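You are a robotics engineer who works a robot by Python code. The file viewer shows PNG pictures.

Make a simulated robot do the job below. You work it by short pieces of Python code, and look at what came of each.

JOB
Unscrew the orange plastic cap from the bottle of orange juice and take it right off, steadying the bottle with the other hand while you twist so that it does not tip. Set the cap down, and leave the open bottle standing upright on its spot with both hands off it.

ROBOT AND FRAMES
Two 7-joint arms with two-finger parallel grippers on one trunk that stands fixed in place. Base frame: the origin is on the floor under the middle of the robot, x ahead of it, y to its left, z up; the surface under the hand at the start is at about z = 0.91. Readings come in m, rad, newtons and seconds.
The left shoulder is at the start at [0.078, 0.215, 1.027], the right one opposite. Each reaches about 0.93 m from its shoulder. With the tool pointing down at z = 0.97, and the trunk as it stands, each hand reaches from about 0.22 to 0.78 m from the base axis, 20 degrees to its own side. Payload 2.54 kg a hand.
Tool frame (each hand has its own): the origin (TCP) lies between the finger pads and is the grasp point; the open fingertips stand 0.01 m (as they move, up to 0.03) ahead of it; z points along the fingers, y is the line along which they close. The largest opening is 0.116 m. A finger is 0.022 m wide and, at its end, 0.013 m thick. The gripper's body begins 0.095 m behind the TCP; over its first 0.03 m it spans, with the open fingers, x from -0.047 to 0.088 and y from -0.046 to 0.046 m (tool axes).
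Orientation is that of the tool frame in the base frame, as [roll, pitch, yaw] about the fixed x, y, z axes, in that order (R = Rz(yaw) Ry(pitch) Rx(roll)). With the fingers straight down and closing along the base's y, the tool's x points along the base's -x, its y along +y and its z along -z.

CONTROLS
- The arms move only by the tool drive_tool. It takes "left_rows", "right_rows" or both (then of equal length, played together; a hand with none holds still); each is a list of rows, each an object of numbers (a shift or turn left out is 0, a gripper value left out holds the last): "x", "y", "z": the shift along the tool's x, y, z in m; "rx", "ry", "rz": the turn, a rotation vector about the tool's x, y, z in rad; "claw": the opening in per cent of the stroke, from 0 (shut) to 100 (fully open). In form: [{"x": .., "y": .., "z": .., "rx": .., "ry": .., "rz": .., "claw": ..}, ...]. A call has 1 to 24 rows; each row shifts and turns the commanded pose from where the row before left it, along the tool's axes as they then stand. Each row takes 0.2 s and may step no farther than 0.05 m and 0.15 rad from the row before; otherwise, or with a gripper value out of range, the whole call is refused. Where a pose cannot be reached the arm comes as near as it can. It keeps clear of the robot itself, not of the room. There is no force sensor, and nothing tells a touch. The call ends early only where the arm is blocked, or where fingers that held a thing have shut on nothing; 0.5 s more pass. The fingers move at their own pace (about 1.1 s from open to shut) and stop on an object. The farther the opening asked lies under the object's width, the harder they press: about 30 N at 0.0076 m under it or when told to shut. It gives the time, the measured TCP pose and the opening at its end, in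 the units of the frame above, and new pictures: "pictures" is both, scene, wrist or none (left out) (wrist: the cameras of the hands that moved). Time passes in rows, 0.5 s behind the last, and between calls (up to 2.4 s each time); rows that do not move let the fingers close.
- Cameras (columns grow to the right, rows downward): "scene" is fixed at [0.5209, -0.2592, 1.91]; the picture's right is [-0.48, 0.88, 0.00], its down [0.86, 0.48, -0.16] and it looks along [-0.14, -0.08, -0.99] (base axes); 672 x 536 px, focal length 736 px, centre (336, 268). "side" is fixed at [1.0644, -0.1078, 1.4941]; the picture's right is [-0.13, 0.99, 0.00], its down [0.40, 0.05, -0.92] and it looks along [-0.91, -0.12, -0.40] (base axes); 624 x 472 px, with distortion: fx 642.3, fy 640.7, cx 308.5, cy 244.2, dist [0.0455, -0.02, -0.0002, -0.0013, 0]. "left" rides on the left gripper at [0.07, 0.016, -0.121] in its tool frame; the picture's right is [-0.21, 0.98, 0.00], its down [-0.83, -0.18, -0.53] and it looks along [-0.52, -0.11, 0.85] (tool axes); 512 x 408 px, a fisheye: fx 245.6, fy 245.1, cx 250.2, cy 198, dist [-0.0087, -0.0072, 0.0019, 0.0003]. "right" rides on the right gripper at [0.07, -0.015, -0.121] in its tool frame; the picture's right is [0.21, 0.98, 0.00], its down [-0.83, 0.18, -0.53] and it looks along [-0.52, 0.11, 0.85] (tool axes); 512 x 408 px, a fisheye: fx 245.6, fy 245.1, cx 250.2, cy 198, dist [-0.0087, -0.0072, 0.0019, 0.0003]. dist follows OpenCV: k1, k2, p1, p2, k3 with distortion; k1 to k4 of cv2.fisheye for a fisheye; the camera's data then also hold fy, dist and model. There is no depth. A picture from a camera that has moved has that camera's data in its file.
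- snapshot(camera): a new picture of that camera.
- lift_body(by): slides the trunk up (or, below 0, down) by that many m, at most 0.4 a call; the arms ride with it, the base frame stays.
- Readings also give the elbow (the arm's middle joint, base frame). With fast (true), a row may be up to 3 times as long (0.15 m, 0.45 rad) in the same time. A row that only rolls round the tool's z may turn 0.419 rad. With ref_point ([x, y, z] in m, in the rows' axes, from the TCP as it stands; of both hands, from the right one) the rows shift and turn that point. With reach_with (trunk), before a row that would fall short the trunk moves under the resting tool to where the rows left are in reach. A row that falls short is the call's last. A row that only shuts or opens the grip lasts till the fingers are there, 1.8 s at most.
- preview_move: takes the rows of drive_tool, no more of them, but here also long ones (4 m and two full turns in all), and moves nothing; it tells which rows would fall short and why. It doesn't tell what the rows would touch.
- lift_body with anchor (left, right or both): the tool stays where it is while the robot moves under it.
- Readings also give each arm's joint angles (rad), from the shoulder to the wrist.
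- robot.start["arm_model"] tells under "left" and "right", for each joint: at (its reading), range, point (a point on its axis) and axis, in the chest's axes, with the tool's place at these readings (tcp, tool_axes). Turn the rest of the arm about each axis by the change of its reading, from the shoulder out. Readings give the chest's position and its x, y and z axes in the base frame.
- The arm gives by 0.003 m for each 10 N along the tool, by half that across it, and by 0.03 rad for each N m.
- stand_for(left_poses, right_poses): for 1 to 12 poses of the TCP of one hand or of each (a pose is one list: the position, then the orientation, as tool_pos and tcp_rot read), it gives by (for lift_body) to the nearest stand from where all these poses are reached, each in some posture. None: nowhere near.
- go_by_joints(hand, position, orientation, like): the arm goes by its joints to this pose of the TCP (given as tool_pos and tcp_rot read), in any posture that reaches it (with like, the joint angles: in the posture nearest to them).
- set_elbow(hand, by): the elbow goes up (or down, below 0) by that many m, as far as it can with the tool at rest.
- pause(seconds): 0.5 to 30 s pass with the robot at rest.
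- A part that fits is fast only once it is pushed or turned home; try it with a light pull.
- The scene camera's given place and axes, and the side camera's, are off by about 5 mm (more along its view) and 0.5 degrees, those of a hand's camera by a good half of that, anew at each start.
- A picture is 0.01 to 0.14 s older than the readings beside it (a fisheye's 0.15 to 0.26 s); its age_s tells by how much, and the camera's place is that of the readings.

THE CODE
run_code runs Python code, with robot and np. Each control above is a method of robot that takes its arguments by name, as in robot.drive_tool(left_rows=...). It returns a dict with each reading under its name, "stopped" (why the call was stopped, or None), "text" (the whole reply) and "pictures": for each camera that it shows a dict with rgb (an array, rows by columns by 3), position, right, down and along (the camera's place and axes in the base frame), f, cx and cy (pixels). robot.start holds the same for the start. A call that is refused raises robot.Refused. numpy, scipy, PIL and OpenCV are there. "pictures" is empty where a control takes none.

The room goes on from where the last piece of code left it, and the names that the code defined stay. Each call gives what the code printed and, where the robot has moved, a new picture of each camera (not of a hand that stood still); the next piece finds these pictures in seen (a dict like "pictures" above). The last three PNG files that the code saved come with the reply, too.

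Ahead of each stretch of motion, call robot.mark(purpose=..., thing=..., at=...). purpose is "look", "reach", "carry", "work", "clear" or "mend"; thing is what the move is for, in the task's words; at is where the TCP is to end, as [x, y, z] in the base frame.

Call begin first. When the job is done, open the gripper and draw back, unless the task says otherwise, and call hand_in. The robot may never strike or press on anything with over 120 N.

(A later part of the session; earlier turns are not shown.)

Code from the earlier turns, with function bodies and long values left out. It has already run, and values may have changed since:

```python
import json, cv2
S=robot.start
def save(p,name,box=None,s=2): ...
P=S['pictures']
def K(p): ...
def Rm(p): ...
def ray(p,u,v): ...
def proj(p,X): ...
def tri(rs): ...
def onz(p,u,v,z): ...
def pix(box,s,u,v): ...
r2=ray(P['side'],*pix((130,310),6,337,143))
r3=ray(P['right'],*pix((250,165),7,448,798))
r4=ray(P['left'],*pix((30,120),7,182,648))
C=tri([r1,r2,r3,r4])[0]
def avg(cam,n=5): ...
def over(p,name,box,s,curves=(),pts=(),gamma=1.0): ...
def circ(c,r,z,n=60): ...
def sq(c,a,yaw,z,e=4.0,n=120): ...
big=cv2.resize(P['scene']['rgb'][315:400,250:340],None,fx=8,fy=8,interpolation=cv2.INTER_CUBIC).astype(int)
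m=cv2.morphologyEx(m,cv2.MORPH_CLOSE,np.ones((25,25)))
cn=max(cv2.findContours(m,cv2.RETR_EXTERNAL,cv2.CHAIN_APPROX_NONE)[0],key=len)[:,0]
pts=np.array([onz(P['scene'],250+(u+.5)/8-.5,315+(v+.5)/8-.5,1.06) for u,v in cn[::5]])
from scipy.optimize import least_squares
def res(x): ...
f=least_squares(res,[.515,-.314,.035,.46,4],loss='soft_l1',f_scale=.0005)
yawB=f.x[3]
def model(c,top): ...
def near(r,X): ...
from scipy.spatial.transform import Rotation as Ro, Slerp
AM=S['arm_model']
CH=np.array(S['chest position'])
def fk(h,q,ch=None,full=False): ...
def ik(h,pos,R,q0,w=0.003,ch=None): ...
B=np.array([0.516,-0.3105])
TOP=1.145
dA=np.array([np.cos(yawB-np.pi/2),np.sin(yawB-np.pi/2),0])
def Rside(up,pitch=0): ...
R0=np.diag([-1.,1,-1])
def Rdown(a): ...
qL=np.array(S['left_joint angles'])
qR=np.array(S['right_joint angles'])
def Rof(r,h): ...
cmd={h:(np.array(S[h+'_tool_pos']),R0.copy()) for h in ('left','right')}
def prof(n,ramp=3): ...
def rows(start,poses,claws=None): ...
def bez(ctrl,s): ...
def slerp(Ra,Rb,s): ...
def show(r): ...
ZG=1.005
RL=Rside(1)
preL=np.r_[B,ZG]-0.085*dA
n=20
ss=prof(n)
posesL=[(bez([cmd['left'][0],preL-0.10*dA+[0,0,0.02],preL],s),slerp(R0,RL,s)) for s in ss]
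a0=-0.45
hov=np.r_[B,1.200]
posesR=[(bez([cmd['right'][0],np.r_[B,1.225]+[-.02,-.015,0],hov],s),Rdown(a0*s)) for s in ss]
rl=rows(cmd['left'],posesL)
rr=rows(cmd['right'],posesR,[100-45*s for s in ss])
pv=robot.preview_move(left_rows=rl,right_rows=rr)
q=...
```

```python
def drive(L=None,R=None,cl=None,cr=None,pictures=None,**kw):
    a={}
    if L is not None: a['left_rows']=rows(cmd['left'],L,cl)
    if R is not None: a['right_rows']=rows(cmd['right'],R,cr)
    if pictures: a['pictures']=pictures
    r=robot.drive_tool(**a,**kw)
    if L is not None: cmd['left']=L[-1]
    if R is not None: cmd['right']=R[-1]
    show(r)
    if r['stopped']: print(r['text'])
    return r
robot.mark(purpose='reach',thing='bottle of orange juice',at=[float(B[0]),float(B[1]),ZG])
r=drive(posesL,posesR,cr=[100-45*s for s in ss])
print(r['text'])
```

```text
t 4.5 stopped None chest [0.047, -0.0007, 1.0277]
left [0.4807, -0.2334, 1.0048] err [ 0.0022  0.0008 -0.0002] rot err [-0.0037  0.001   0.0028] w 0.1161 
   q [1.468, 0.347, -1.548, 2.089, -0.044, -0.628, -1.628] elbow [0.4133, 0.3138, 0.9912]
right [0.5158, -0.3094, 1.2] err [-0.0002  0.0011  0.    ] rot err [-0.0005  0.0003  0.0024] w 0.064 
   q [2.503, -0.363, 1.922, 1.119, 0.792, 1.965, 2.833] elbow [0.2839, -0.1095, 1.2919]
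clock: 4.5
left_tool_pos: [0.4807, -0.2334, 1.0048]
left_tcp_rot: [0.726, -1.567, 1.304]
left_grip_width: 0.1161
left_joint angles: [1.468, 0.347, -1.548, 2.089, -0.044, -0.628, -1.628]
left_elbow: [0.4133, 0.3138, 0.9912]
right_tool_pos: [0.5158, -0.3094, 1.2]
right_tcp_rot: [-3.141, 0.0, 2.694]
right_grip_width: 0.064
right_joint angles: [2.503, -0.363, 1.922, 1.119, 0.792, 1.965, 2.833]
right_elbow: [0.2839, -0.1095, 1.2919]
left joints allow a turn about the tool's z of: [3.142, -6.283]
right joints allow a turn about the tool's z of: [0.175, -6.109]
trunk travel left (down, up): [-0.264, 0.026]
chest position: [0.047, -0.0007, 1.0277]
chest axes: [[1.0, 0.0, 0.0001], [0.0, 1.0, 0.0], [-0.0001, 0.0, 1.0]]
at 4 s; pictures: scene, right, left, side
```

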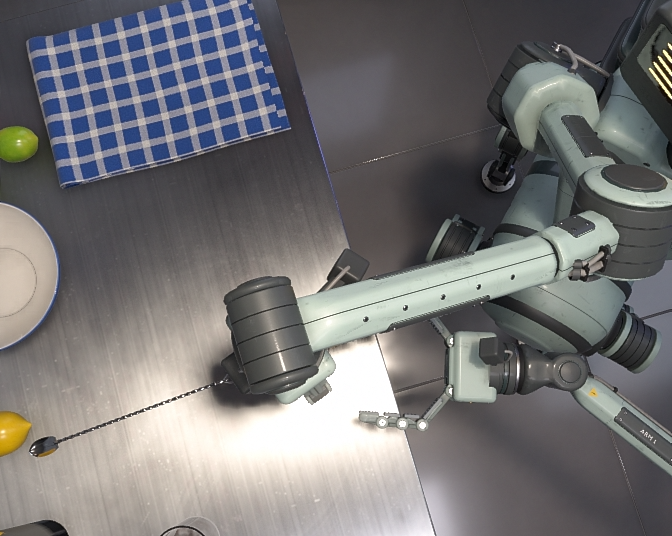

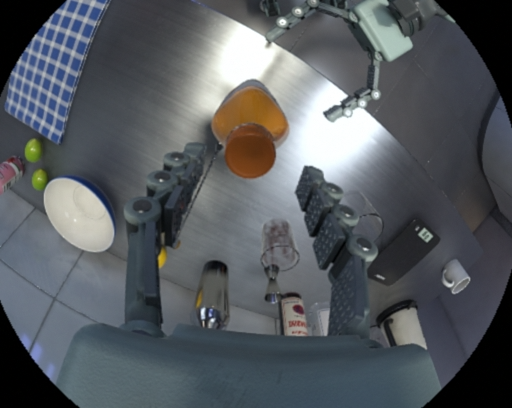

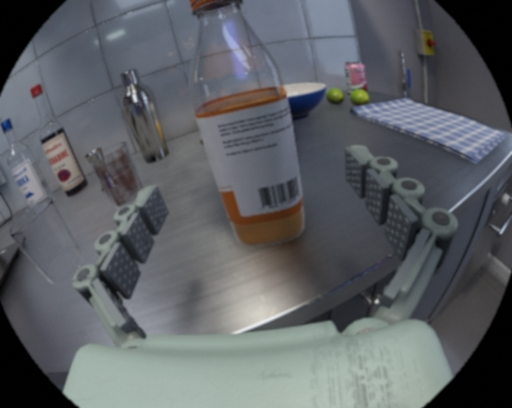

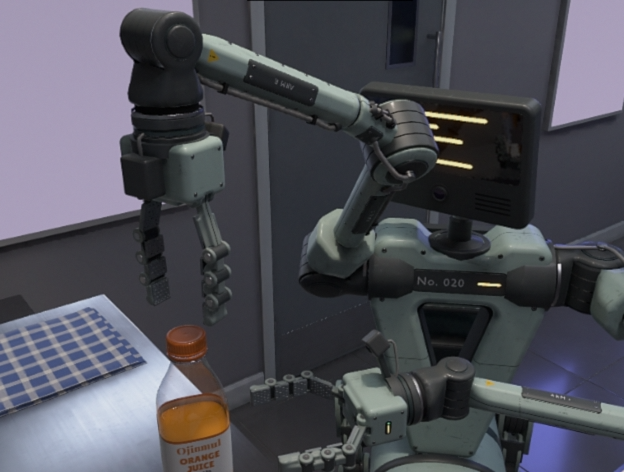

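```python
P1={k:dict(v) for k,v in seen.items()}; r_1=r
def tool(r,h,pts): return np.array(r[h+'_tool_pos'])+np.array(pts)@Rof(r,h).T
def pads(r,h,tip):
    w=r[h+'_grip_width']/2
    return [tool(r,h,[[-.011,s*w,tip-.022],[-.011,s*w,tip],[.011,s*w,tip],[.011,s*w,tip-.022],[-.011,s*w,tip-.022]]) for s in (1,-1)]
def model(c,top,a=.0378):
    return [circ(c,.0205,top-.001),circ(c,.0205,top-.014),sq(c,a,yawB,1.04,3.3),sq(c,a,yawB,0.92,3.3),sq(c,a,yawB,0.98,3.3)]
over(P1['right'],'a.png',(160,60,340,220),6,curves=model(B,TOP)[:3]+pads(r,'right',.029),gamma=.7)
over(P1['left'],'b.png',(120,0,390,260),4,curves=model(B,TOP)+pads(r,'left',.01),gamma=.8)
over(P1['side'],'c.png',(130,260,250,390),8,curves=model(B,TOP)[:2]+pads(r,'right',.029),gamma=.6)
```

```text
at 4 s; pictures: a.png, b.png, c.png
```

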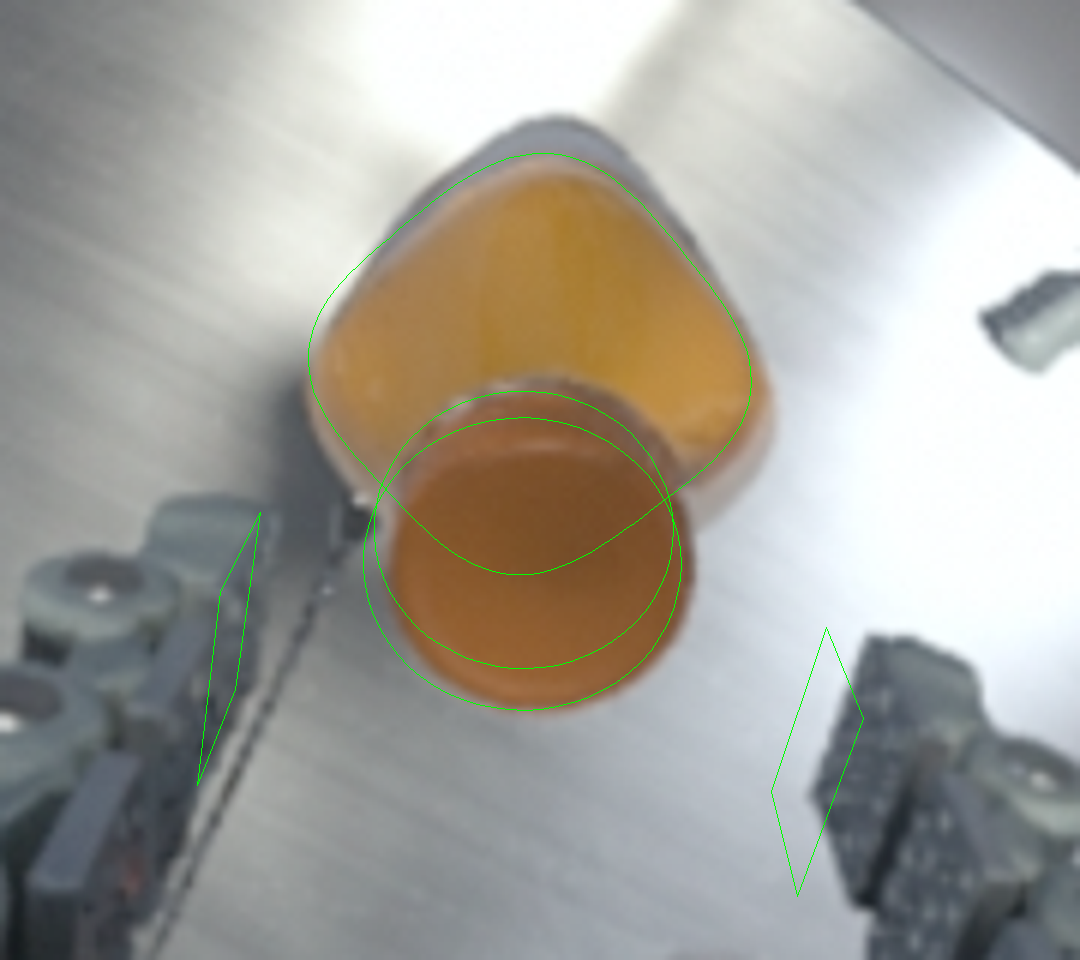

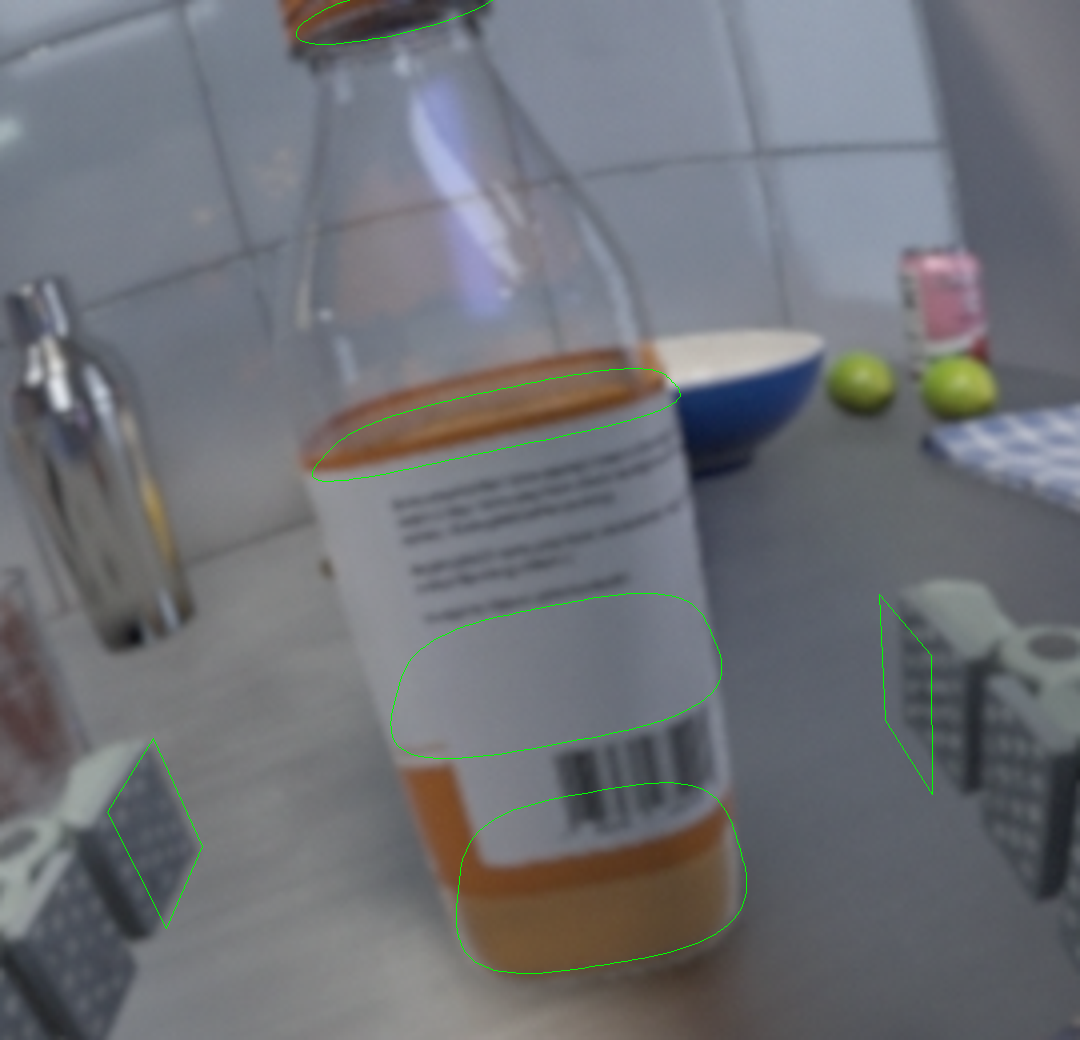

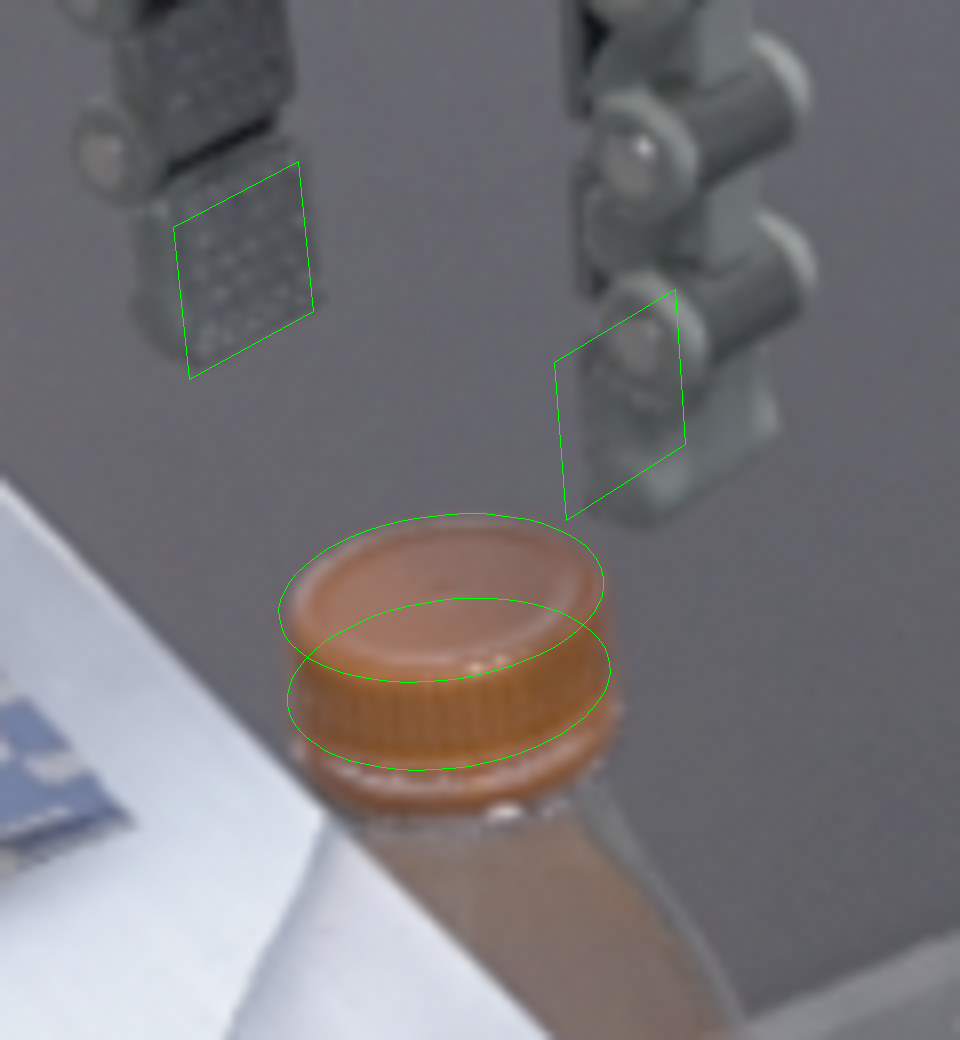

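```python
over(P1['left'],'a.png',(60,170,200,310),7,gamma=.8)
over(P1['left'],'b.png',(330,130,470,270),7,gamma=.8)
over(P1['left'],'c.png',(180,80,320,255),6,gamma=.8)
p=P1['left'];Rt=Rof(r,'left');print(Rt.T@(p['position']-np.array(r['left_tool_pos'])), Rt.T@Rm(p))
p=P['left'];Rt=Rof(S,'left');print(Rt.T@(p['position']-np.array(S['left_tool_pos'])), Rt.T@Rm(p))
p=P1['right'];Rt=Rof(r,'right');print(Rt.T@(p['position']-np.array(r['right_tool_pos'])), Rt.T@Rm(p))
p=P['right'];Rt=Rof(S,'right');print(Rt.T@(p['position']-np.array(S['right_tool_pos'])), Rt.T@Rm(p))
```

```text
[ 0.0698  0.0164 -0.1229] [[-0.2135 -0.826  -0.5215]
 [ 0.9769 -0.1797 -0.1153]
 [ 0.0015 -0.5341  0.8454]]
[ 0.0701  0.018  -0.1185] [[-0.2127 -0.8257 -0.5223]
 [ 0.9771 -0.1797 -0.1141]
 [ 0.0003 -0.5347  0.8451]]
[ 0.0699 -0.0133 -0.1206] [[ 0.2142 -0.8263 -0.521 ]
 [ 0.9768  0.1814  0.1137]
 [ 0.0005 -0.5333  0.8459]]
[ 0.0691 -0.0147 -0.1194] [[ 0.2158 -0.8251 -0.5222]
 [ 0.9765  0.181   0.1174]
 [-0.0023 -0.5353  0.8446]]
at 4 s; pictures: a.png, b.png, c.png
```

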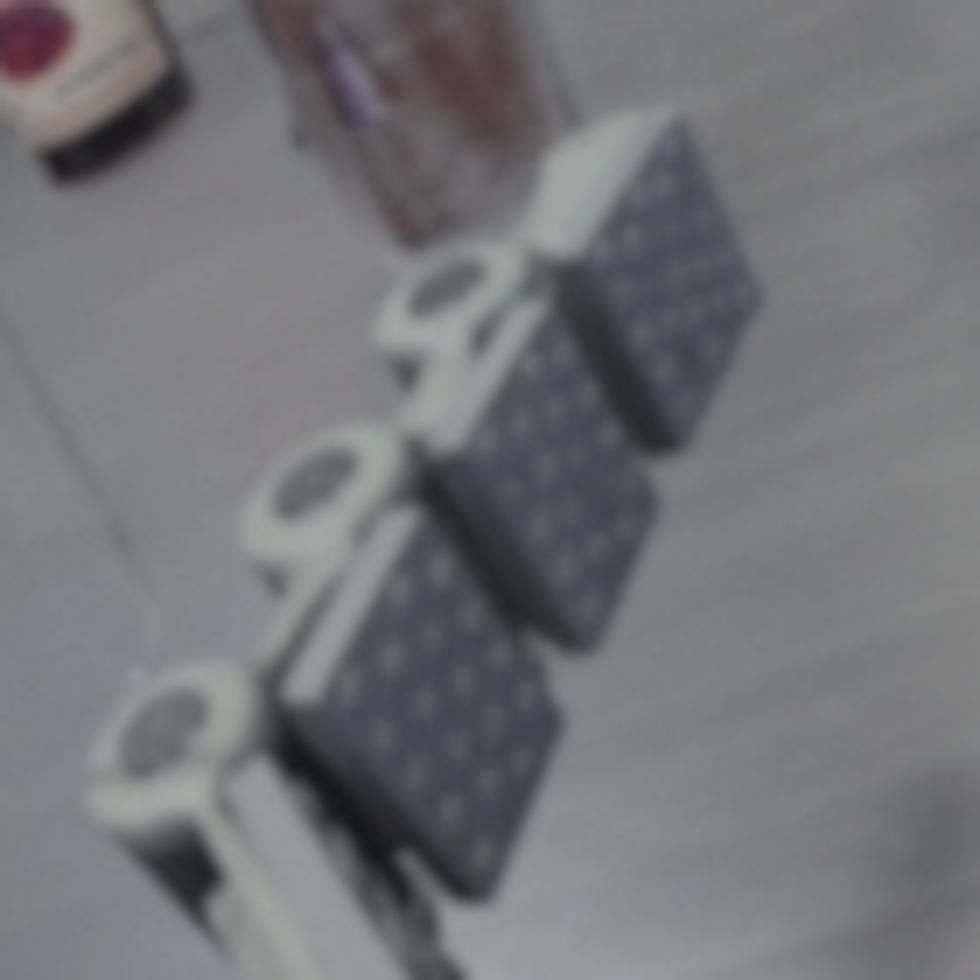

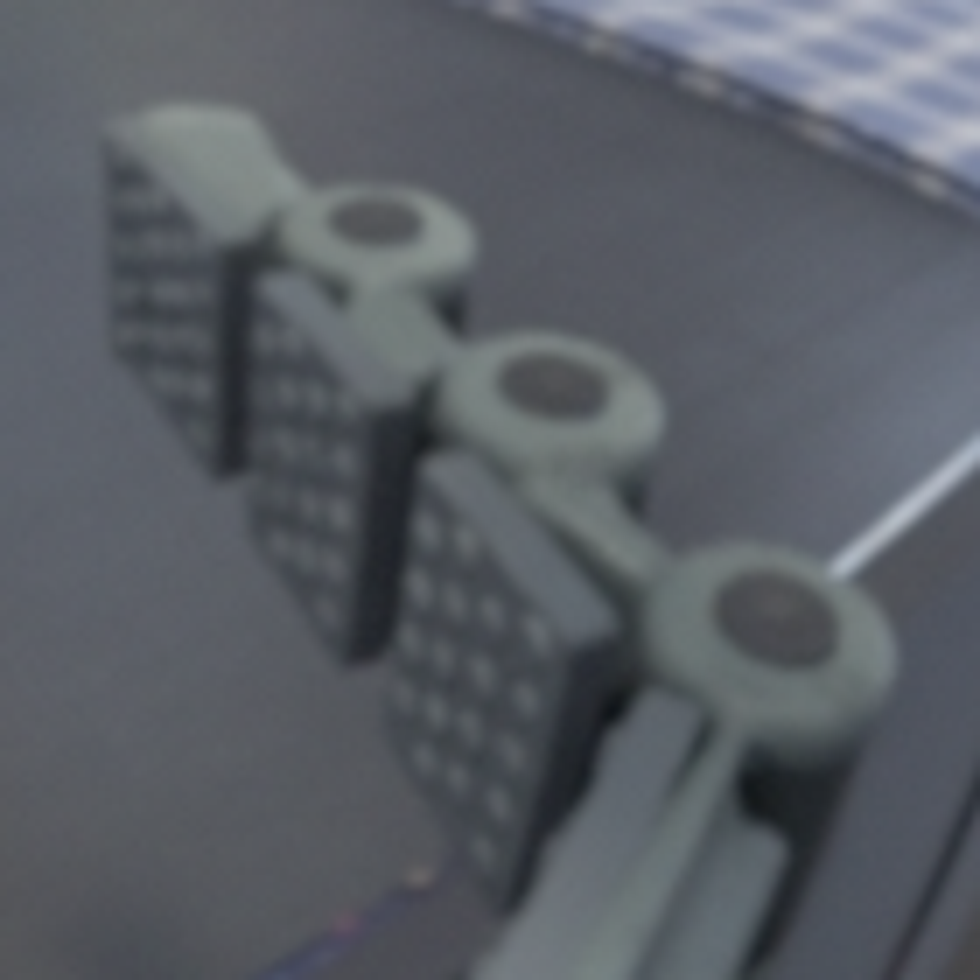

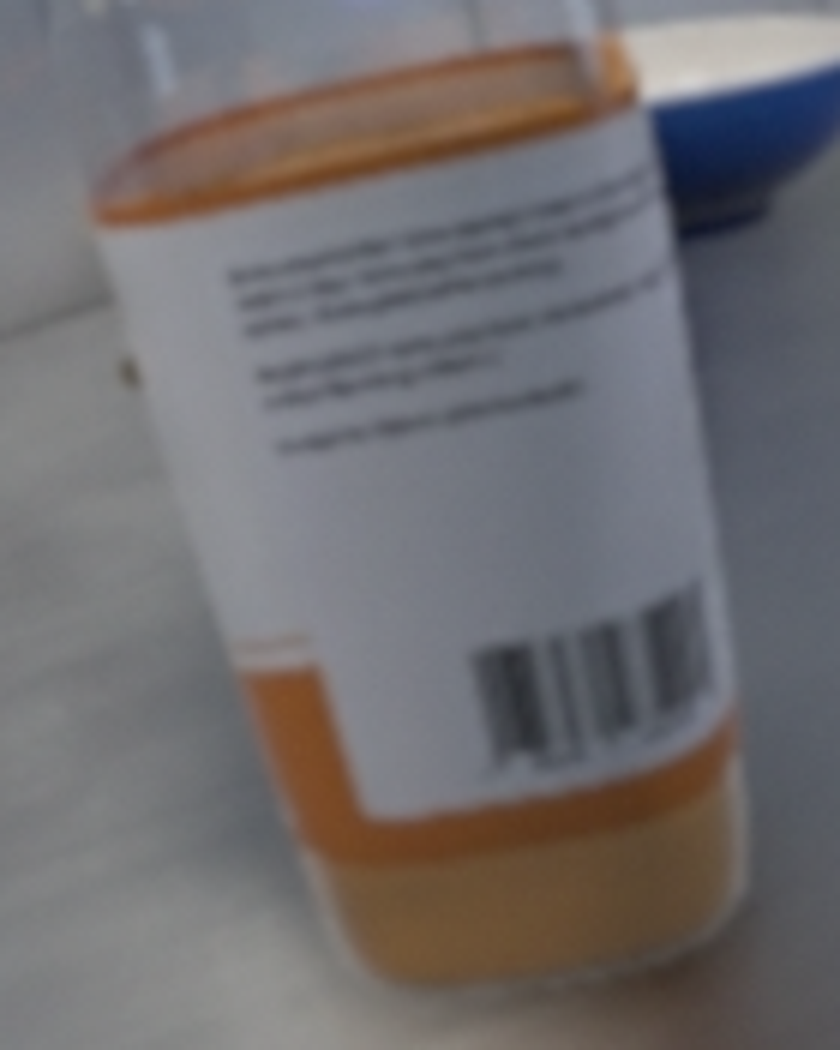

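```python
def orth(M):
    u,_,v=np.linalg.svd(M); return u@v
mount={'left':(np.array([.07,.016,-.121]),orth(np.array([[-0.2131,-0.8258,-0.5219],[0.977,-0.1797,-0.1147],[0.0009,-0.5344,0.8452]]))),
       'right':(np.array([.07,-.015,-.121]),orth(np.array([[0.215,-0.8257,-0.5216],[0.9766,0.1812,0.1155],[-0.0009,-0.5343,0.8452]])))}
def camt(h,x,p):
    c=dict(p); R=Ro.from_rotvec(x[3:6]).as_matrix()@mount[h][1]
    c.update(position=mount[h][0]+x[:3],right=R[:,0],down=R[:,1],along=R[:,2]); return c
obsL=[pix((60,170),7,*u) for u in [(163,733),(316,483),(446,287),(680,112),(766,298)]]+[pix((330,130),7,*u) for u in [(776,619),(553,387),(375,221),(103,133),(112,352)]]
def featpts(x,w):
    Y,z1,z2,z3,xp,zt=x[6:12]
    return np.array([[a,s*b,c] for s in (-1,1) for a,b,c in [(xp,Y,z1),(xp,Y,z2),(xp,Y,z3),(.011,w/2,zt),(-.011,w/2,zt)]])
def fitcam(h,obs,p,w,x0):
    def f(x):
        return np.r_[(proj(camt(h,x,p),featpts(x,w))-np.array(obs)).ravel()/np.repeat([.3,.3,.3,.7,.7]*2,2),x[:3]/.002,x[3:6]/.004,(x[10]-.014)/.002,(x[11]-x0[11])/.002]
    s=least_squares(f,x0); print(s.x,s.fun.round(1)); return s.x
xL=fitcam('left',obsL,P1['left'],.1161,np.r_[np.zeros(6),.071,-.064,-.04,-.015,.014,.01])
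cL=camt('left',xL,P1['left'])
# silhouette rays -> bottle centre in the tool's y,z
sil=[(pix((180,80),6,*u),s) for u,s in [((92,220),-1),((238,680),-1),((298,850),-1),((655,140),1),((676,235),1),((741,710),1)]]
def f(x):
    o=[]
    pts=sq(x[:2],x[2],0,0,3.3,720)[:,:2]
    for uv,s in sil:
        c,d=ray(cL,*uv); nn=np.array([d[2],-d[1]]);nn/=np.linalg.norm(nn)
        o.append(np.max(s*(pts-c[1:])@nn))
    return np.r_[o,(x[1]-.085)*.3]
s=least_squares(f,[0,.085,.0375]);print(s.x,s.fun)
```

```text
[-0.0027 -0.0018  0.001  -0.0033  0.0077 -0.001   0.0707 -0.0663 -0.0421
 -0.0174  0.0123  0.009 ] [ 0.2  0.9 -0.6  0.1  0.1 -1.   0.4 -0.9  0.7  1.2 -1.8  0.8  0.  -0.6
  1.9 -0.9 -0.1 -0.8 -0.2  0.9 -1.4 -0.9  0.5 -0.8  1.9 -0.2 -0.8 -0.5]
[0.0002 0.085  0.0373] [-0.0004 -0.0001  0.0005  0.0003 -0.0003 -0.     -0.    ]
at 4 s; pictures: none, as the robot has not moved
```

```python
def line(h,p2,n,R2=None,ramp=2):
    p,R=cmd[h]; R2=R if R2 is None else R2
    return [(p+(np.array(p2)-p)*s,slerp(R,R2,s)) for s in prof(n,ramp)]
gL=np.r_[B,ZG]
robot.mark(purpose='reach',thing='bottle of orange juice',at=gL.tolist())
L=line('left',gL,6); L+= [L[-1]]*3
r=drive(L,cl=[100,100,96,92,86,80,72,64,55])
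```

```text
t 7.6 stopped None chest [0.0471, -0.0006, 1.0277]
left [0.5174, -0.3105, 1.0048] err [ 0.0014  0.     -0.0002] rot err [-0.0037  0.0006  0.0008] w 0.0725 
   q [1.477, 0.133, -1.548, 1.801, -0.045, -0.552, -1.621] elbow [0.4236, 0.2383, 0.9955]
right [0.5162, -0.3093, 1.1998] err [ 0.0002  0.0012 -0.0002] rot err [-0.0023  0.0011  0.0024] w 0.064 
   q [2.503, -0.363, 1.922, 1.119, 0.792, 1.963, 2.833] elbow [0.2839, -0.1095, 1.2919]
at 8 s; pictures: scene, left, side
```

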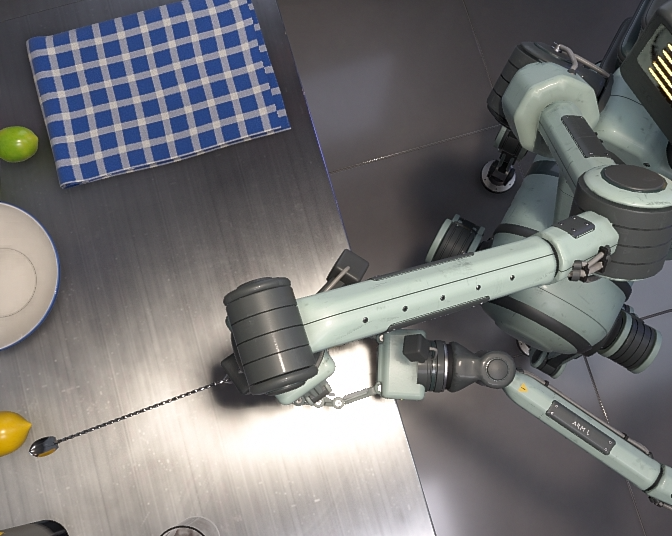

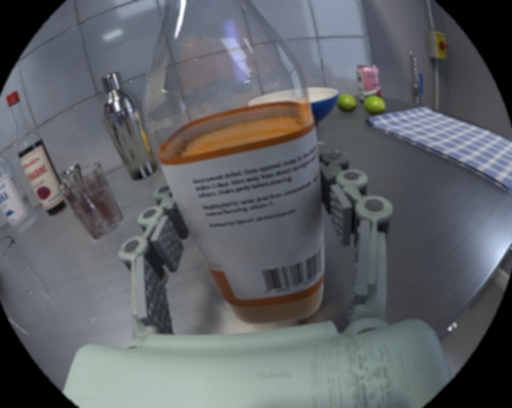

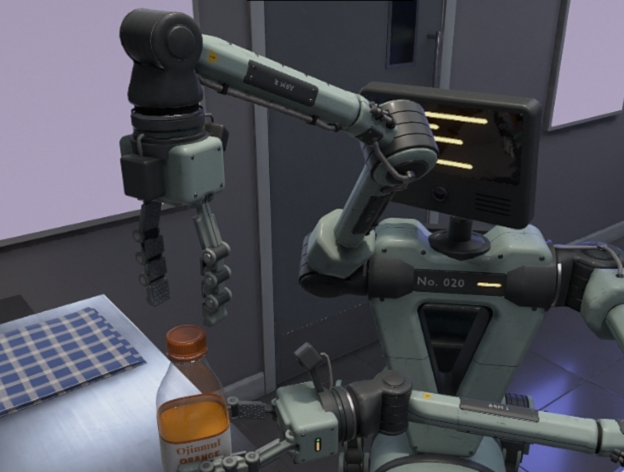

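```python
P2={k:dict(v) for k,v in seen.items()}; r_2=r
P2['right']=robot.snapshot(camera='right')['pictures']['right']
over(P2['right'],'a.png',(120,110,290,240),7,gamma=.7)
over(P2['right'],'b.png',(270,150,400,280),7,gamma=.7)
over(P2['side'],'c.png',(130,260,250,390),8,curves=model(B,TOP)[:2]+pads(r,'right',.029),gamma=.6)
```

```text
at 8 s; pictures: a.png, b.png, c.png
```

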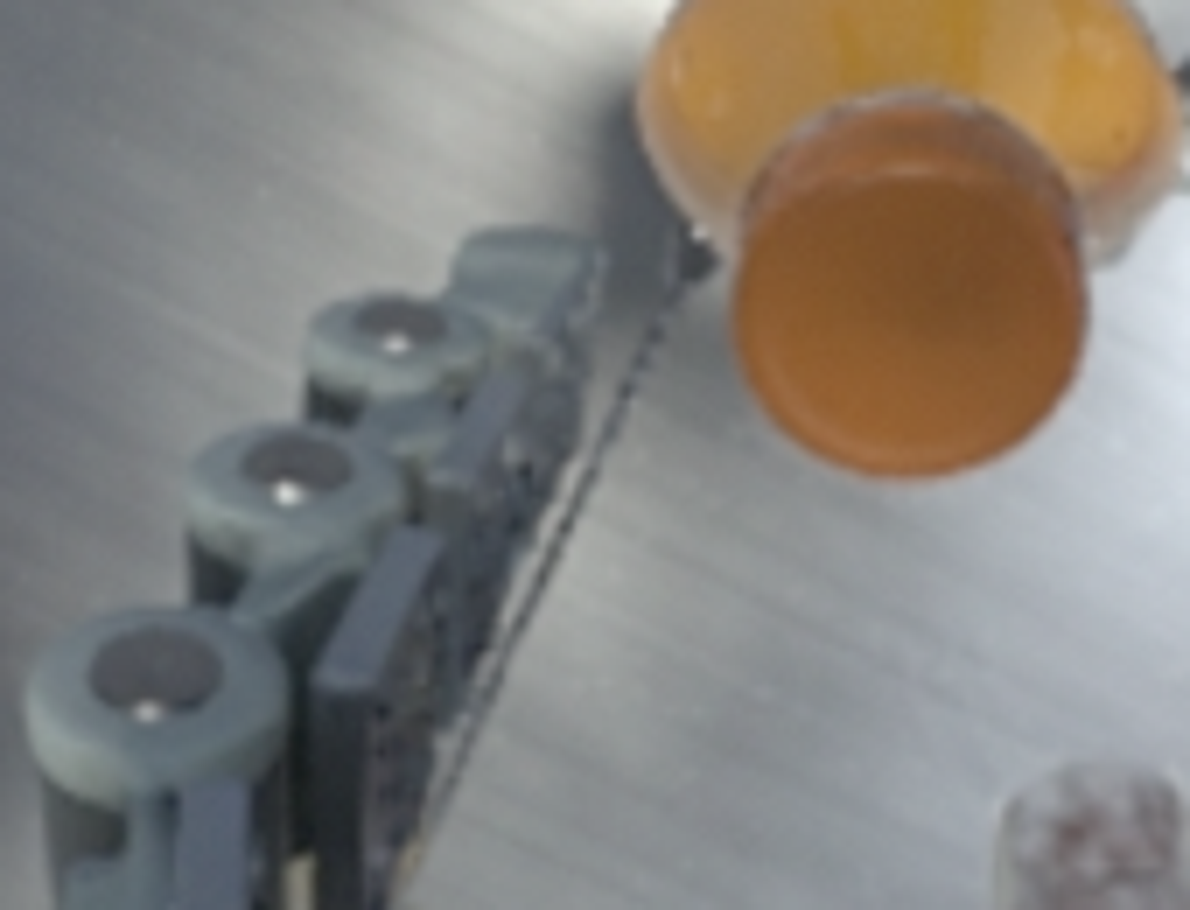

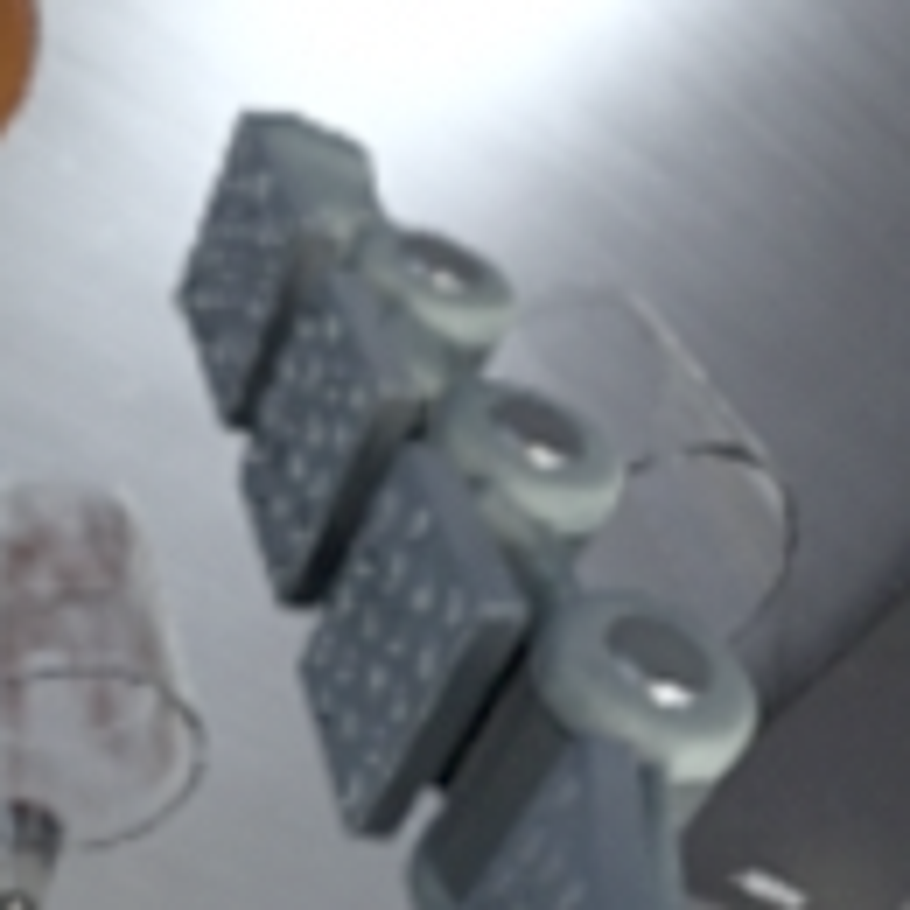

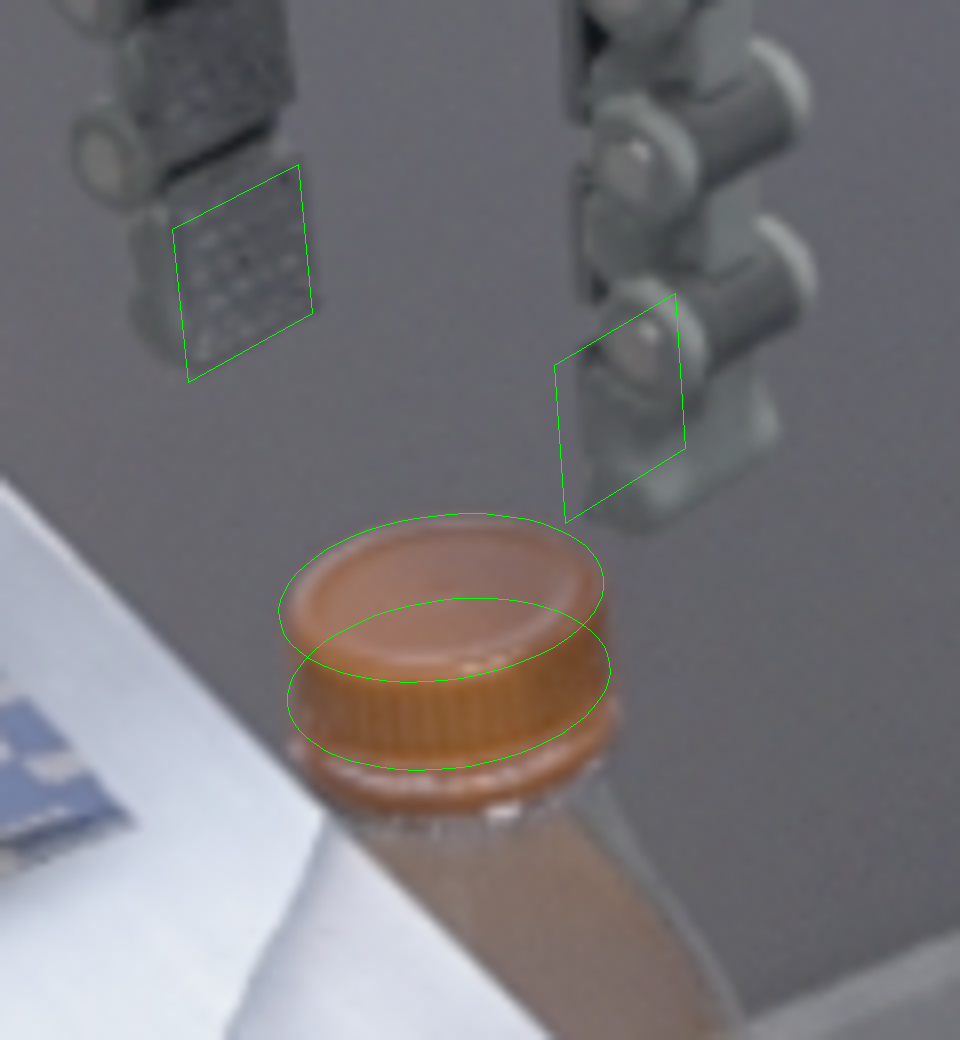

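```python
obsR=[pix((120,110),7,*u) for u in [(156,672),(297,466),(399,323),(603,250),(562,350)]]+[pix((270,150),7,*u) for u in [(659,652),(539,424),(444,260),(241,112),(176,296)]]
# side picture: pins on the -x face, pad corners
sb=(130,260)
obsS=[pix(sb,8,*u) for u in [(102,163),(630,163),(637,346),(200,368),(322,305),(588,506)]]
capS=pix(sb,8,447,597); capR=pix((120,110),7,910,317)
capRedge=[pix((120,110),7,*u) for u in [(733,315),(1087,320),(900,481),(780,435),(1035,428)]]
pt=np.mean([r_1['right_tool_pos'],r_2['right_tool_pos']],0);Rt=Rof(r_2,'right')
def cams(y):
    c=dict(P2['side']);R=Rt.T@Ro.from_rotvec(y[3:6]).as_matrix()@orth(Rm(c))
    c.update(position=Rt.T@(c['position']+y[:3]-pt),right=R[:,0],down=R[:,1],along=R[:,2]);return c
def f(v):
    x=v[:12];y=v[12:18];c=v[18:21];w=v[21];rad=v[22]
    Y,z1,z2,z3,xp,zt=x[6:12]
    cr=camt('right',x,P2['right']);cs=cams(y)
    fs=np.array([[-xp,-Y,z3],[-xp,Y,z2],[-xp,Y,z3],[-.011,-w/2,zt],[.011,-w/2,zt],[-.011,w/2,zt]])
    e=[]
    for uv in capRedge:
        q=onz(cr,*uv,c[2]+.0012); e.append((np.linalg.norm(q[:2]-c[:2])-rad)/.0004)
    return np.r_[(proj(cr,featpts(x,w))-np.array(obsR)).ravel()/np.repeat([.3,.3,.3,1,3,.3,.3,.3,.7,.7],2),x[:3]/.002,x[3:6]/.004,(x[10]-.0125)/.001,(zt-.028)/.002,
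      (proj(cs,fs)-np.array(obsS)).ravel()/np.repeat([.3,.3,.3,.8,.8,1.2],2),y[:3]/.005,y[3:]/.008,(proj(cs,c)[0]-capS)/.3,e,(rad-.0202)/.0005]
s=least_squares(f,np.r_[np.zeros(6),.046,-.047,-.023,.002,.0125,.028,np.zeros(6),0,0,.055,.066,.02]); print(s.x);print(s.fun.round(1))
xR=s.x[:12]; cT=s.x[18:21]; print('cap top in tool',cT,'sd',np.sqrt(np.diag(np.linalg.inv(s.jac.T@s.jac)))[18:21],'world',pt+Rt@cT,'cmd-frame',cmd['right'][0]+cmd['right'][1]@cT)
ySide=s.x[12:18]
```

```text
[-0.0021 -0.0008  0.0004  0.004   0.007   0.0043  0.0453 -0.0494 -0.0248
 -0.0002  0.0128  0.0278  0.0055  0.001   0.001  -0.0046  0.0016  0.
 -0.0022 -0.0018  0.0557  0.0664  0.0198]
[ 1.9  0.6 -0.4 -0.9 -1.9 -0.7 -0.2 -0.3  0.5  5.1 -0.6  0.9 -0.2  0.5
  0.5 -1.1  0.3 -0.9  0.   0.9 -1.  -0.4  0.2  1.   1.7  1.1  0.3 -0.1
 -0.2 -0.8 -1.1 -0.1  1.4  0.4  0.2  0.6  0.3 -0.1  0.2  1.   1.1  0.2
  0.2 -0.6  0.2  0.  -0.3  0.  -0.9  0.2  0.1  1.  -0.9 -0.8]
cap top in tool [-0.0022 -0.0018  0.0557] sd [0.0004 0.0003 0.0017] world [ 0.5171 -0.312   1.1442] cmd-frame [ 0.5172 -0.313   1.1443]
at 8 s; pictures: none, as the robot has not moved
```

```python
obsR[4]=tuple(proj(camt('right',xR,P2['right']),featpts(xR,.0664))[4])
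s=least_squares(f,s.x); print(s.x);print(s.fun.round(1))
xR=s.x[:12]; cT=s.x[18:21]; ySide=s.x[12:18]
print('cap top in tool',cT,'sd',np.sqrt(np.diag(np.linalg.inv(s.jac.T@s.jac)))[18:21],'world',pt+Rt@cT,'cmd-frame',cmd['right'][0]+cmd['right'][1]@cT)
w=s.x[21]/2;tip=xR[11]
pd=[np.array([[-.011,k*w,tip-.022],[-.011,k*w,tip],[.011,k*w,tip],[.011,k*w,tip-.022],[-.011,k*w,tip-.022]]) for k in (1,-1)]
cv=[circ(cT,.0199,cT[2]+.0012),circ(cT,.0201,cT[2]+.014),circ(cT,.021,cT[2]+.019)]+pd
over(camt('right',xR,P2['right']),'a.png',(180,100,340,220),6,curves=cv,pts=[cT,[0,0,cT[2]]],gamma=.7)
over(cams(ySide),'c.png',(130,260,250,390),8,curves=cv,pts=[cT,[0,0,cT[2]]],gamma=.6)
```

```text
[-0.0021 -0.0007  0.0005  0.0043  0.0072  0.0047  0.0452 -0.0494 -0.0247
 -0.0002  0.0129  0.0275  0.0052  0.0004  0.0005 -0.0042  0.0022 -0.0004
 -0.0021 -0.0018  0.0556  0.0661  0.0198]
[ 1.9  0.6 -0.4 -0.8 -1.9 -0.6 -0.1 -0.   0.   0.1 -0.6  0.8 -0.2  0.5
  0.6 -1.1  0.2 -0.7 -0.1  1.2 -1.1 -0.4  0.3  1.1  1.8  1.2  0.4 -0.2
 -0.3 -0.7 -1.1 -0.   1.4  0.5  0.3  0.5  0.4 -0.3  0.1  0.8  1.   0.1
  0.1 -0.5  0.3 -0.  -0.2  0.  -0.9  0.2  0.1  0.9 -0.9 -0.8]
cap top in tool [-0.0021 -0.0018  0.0556] sd [0.0004 0.0003 0.0017] world [ 0.5171 -0.312   1.1443] cmd-frame [ 0.5171 -0.313   1.1444]
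at 8 s; pictures: a.png, c.png
```

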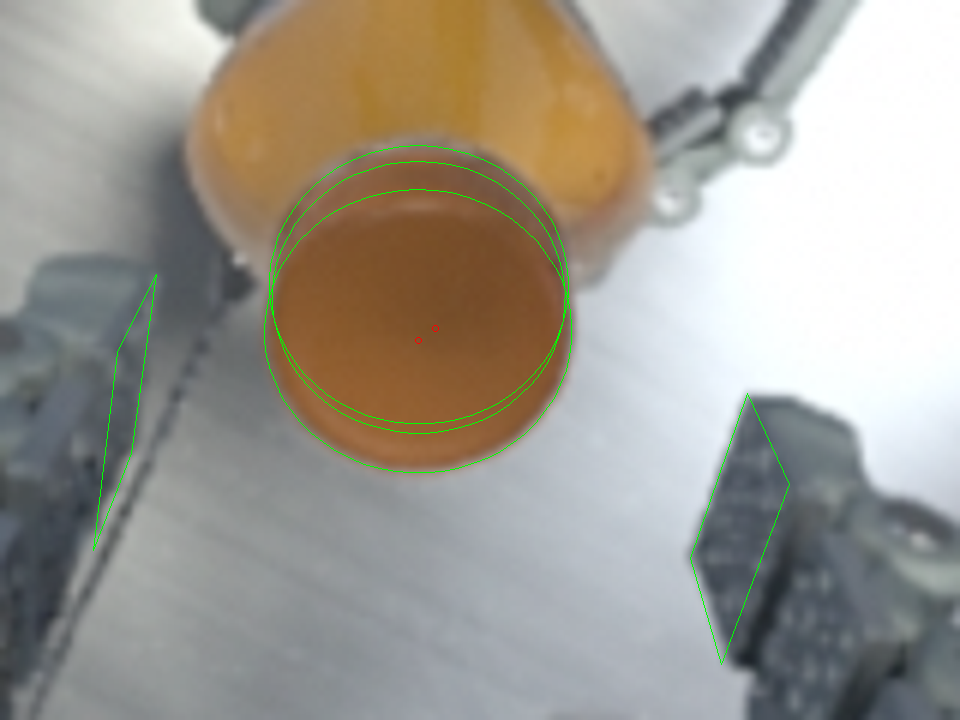

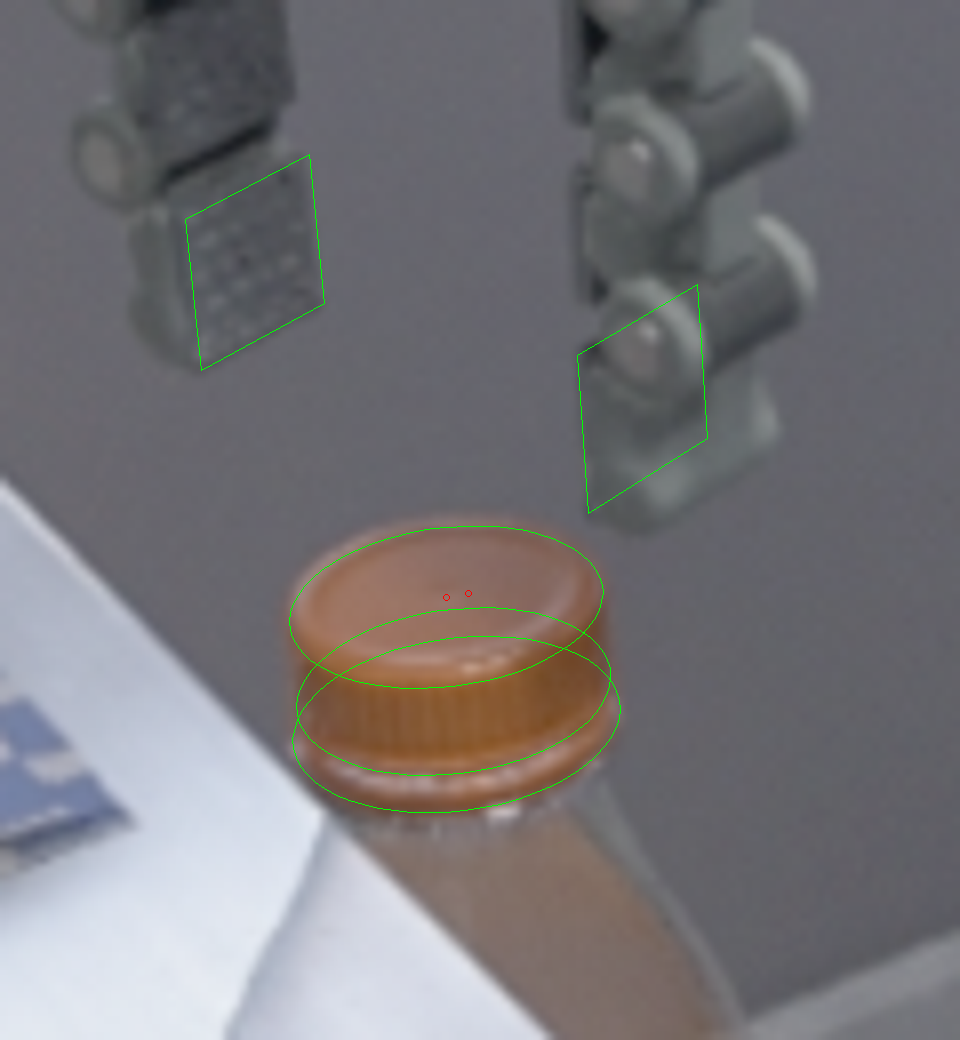

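```python
gR=np.array([0.517,-0.3127,1.162])
robot.mark(purpose='reach',thing='orange plastic cap',at=gR.tolist())
Rr=line('right',gR,4,R2=Rdown(-0.52))
r=drive(R=Rr,cr=[55,52,47,42]); r_3=r
def world_side():
    c=dict(P2['side']);R=Ro.from_rotvec(ySide[3:6]).as_matrix()@orth(Rm(c))
    c.update(position=c['position']+ySide[:3],right=R[:,0],down=R[:,1],along=R[:,2]);return c
def look(r,box=(135,285,245,385),curves=()):
    global PS,PR
    PS=world_side(); PS['rgb']=robot.snapshot(camera='side')['pictures']['side']['rgb']
    PR=camt('right',xR,robot.snapshot(camera='right')['pictures']['right'])
    over(PS,'c.png',box,8,curves=curves,gamma=.6)
    over(PR,'a.png',(170,110,340,260),6,curves=[circ([0,0],.0199,.0187)],gamma=.7)
look(r)
```

```text
t 8.8 stopped None chest [0.0472, -0.0006, 1.0272]
left [0.5172, -0.3108, 1.0048] err [ 0.0012 -0.0003 -0.0002] rot err [-0.0028  0.0003 -0.0042] w 0.0725 
   q [1.478, 0.131, -1.548, 1.801, -0.044, -0.552, -1.623] elbow [0.4236, 0.2383, 0.9955]
right [0.5189, -0.3117, 1.1596] err [ 0.0019  0.001  -0.0024] rot err [ 0.0041 -0.0001 -0.0036] w 0.0491 
   q [2.489, -0.407, 1.953, 1.25, 0.794, 1.869, 2.871] elbow [0.2846, -0.0913, 1.2856]
at 9 s; pictures: scene, right, left, side, c.png, a.png
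```

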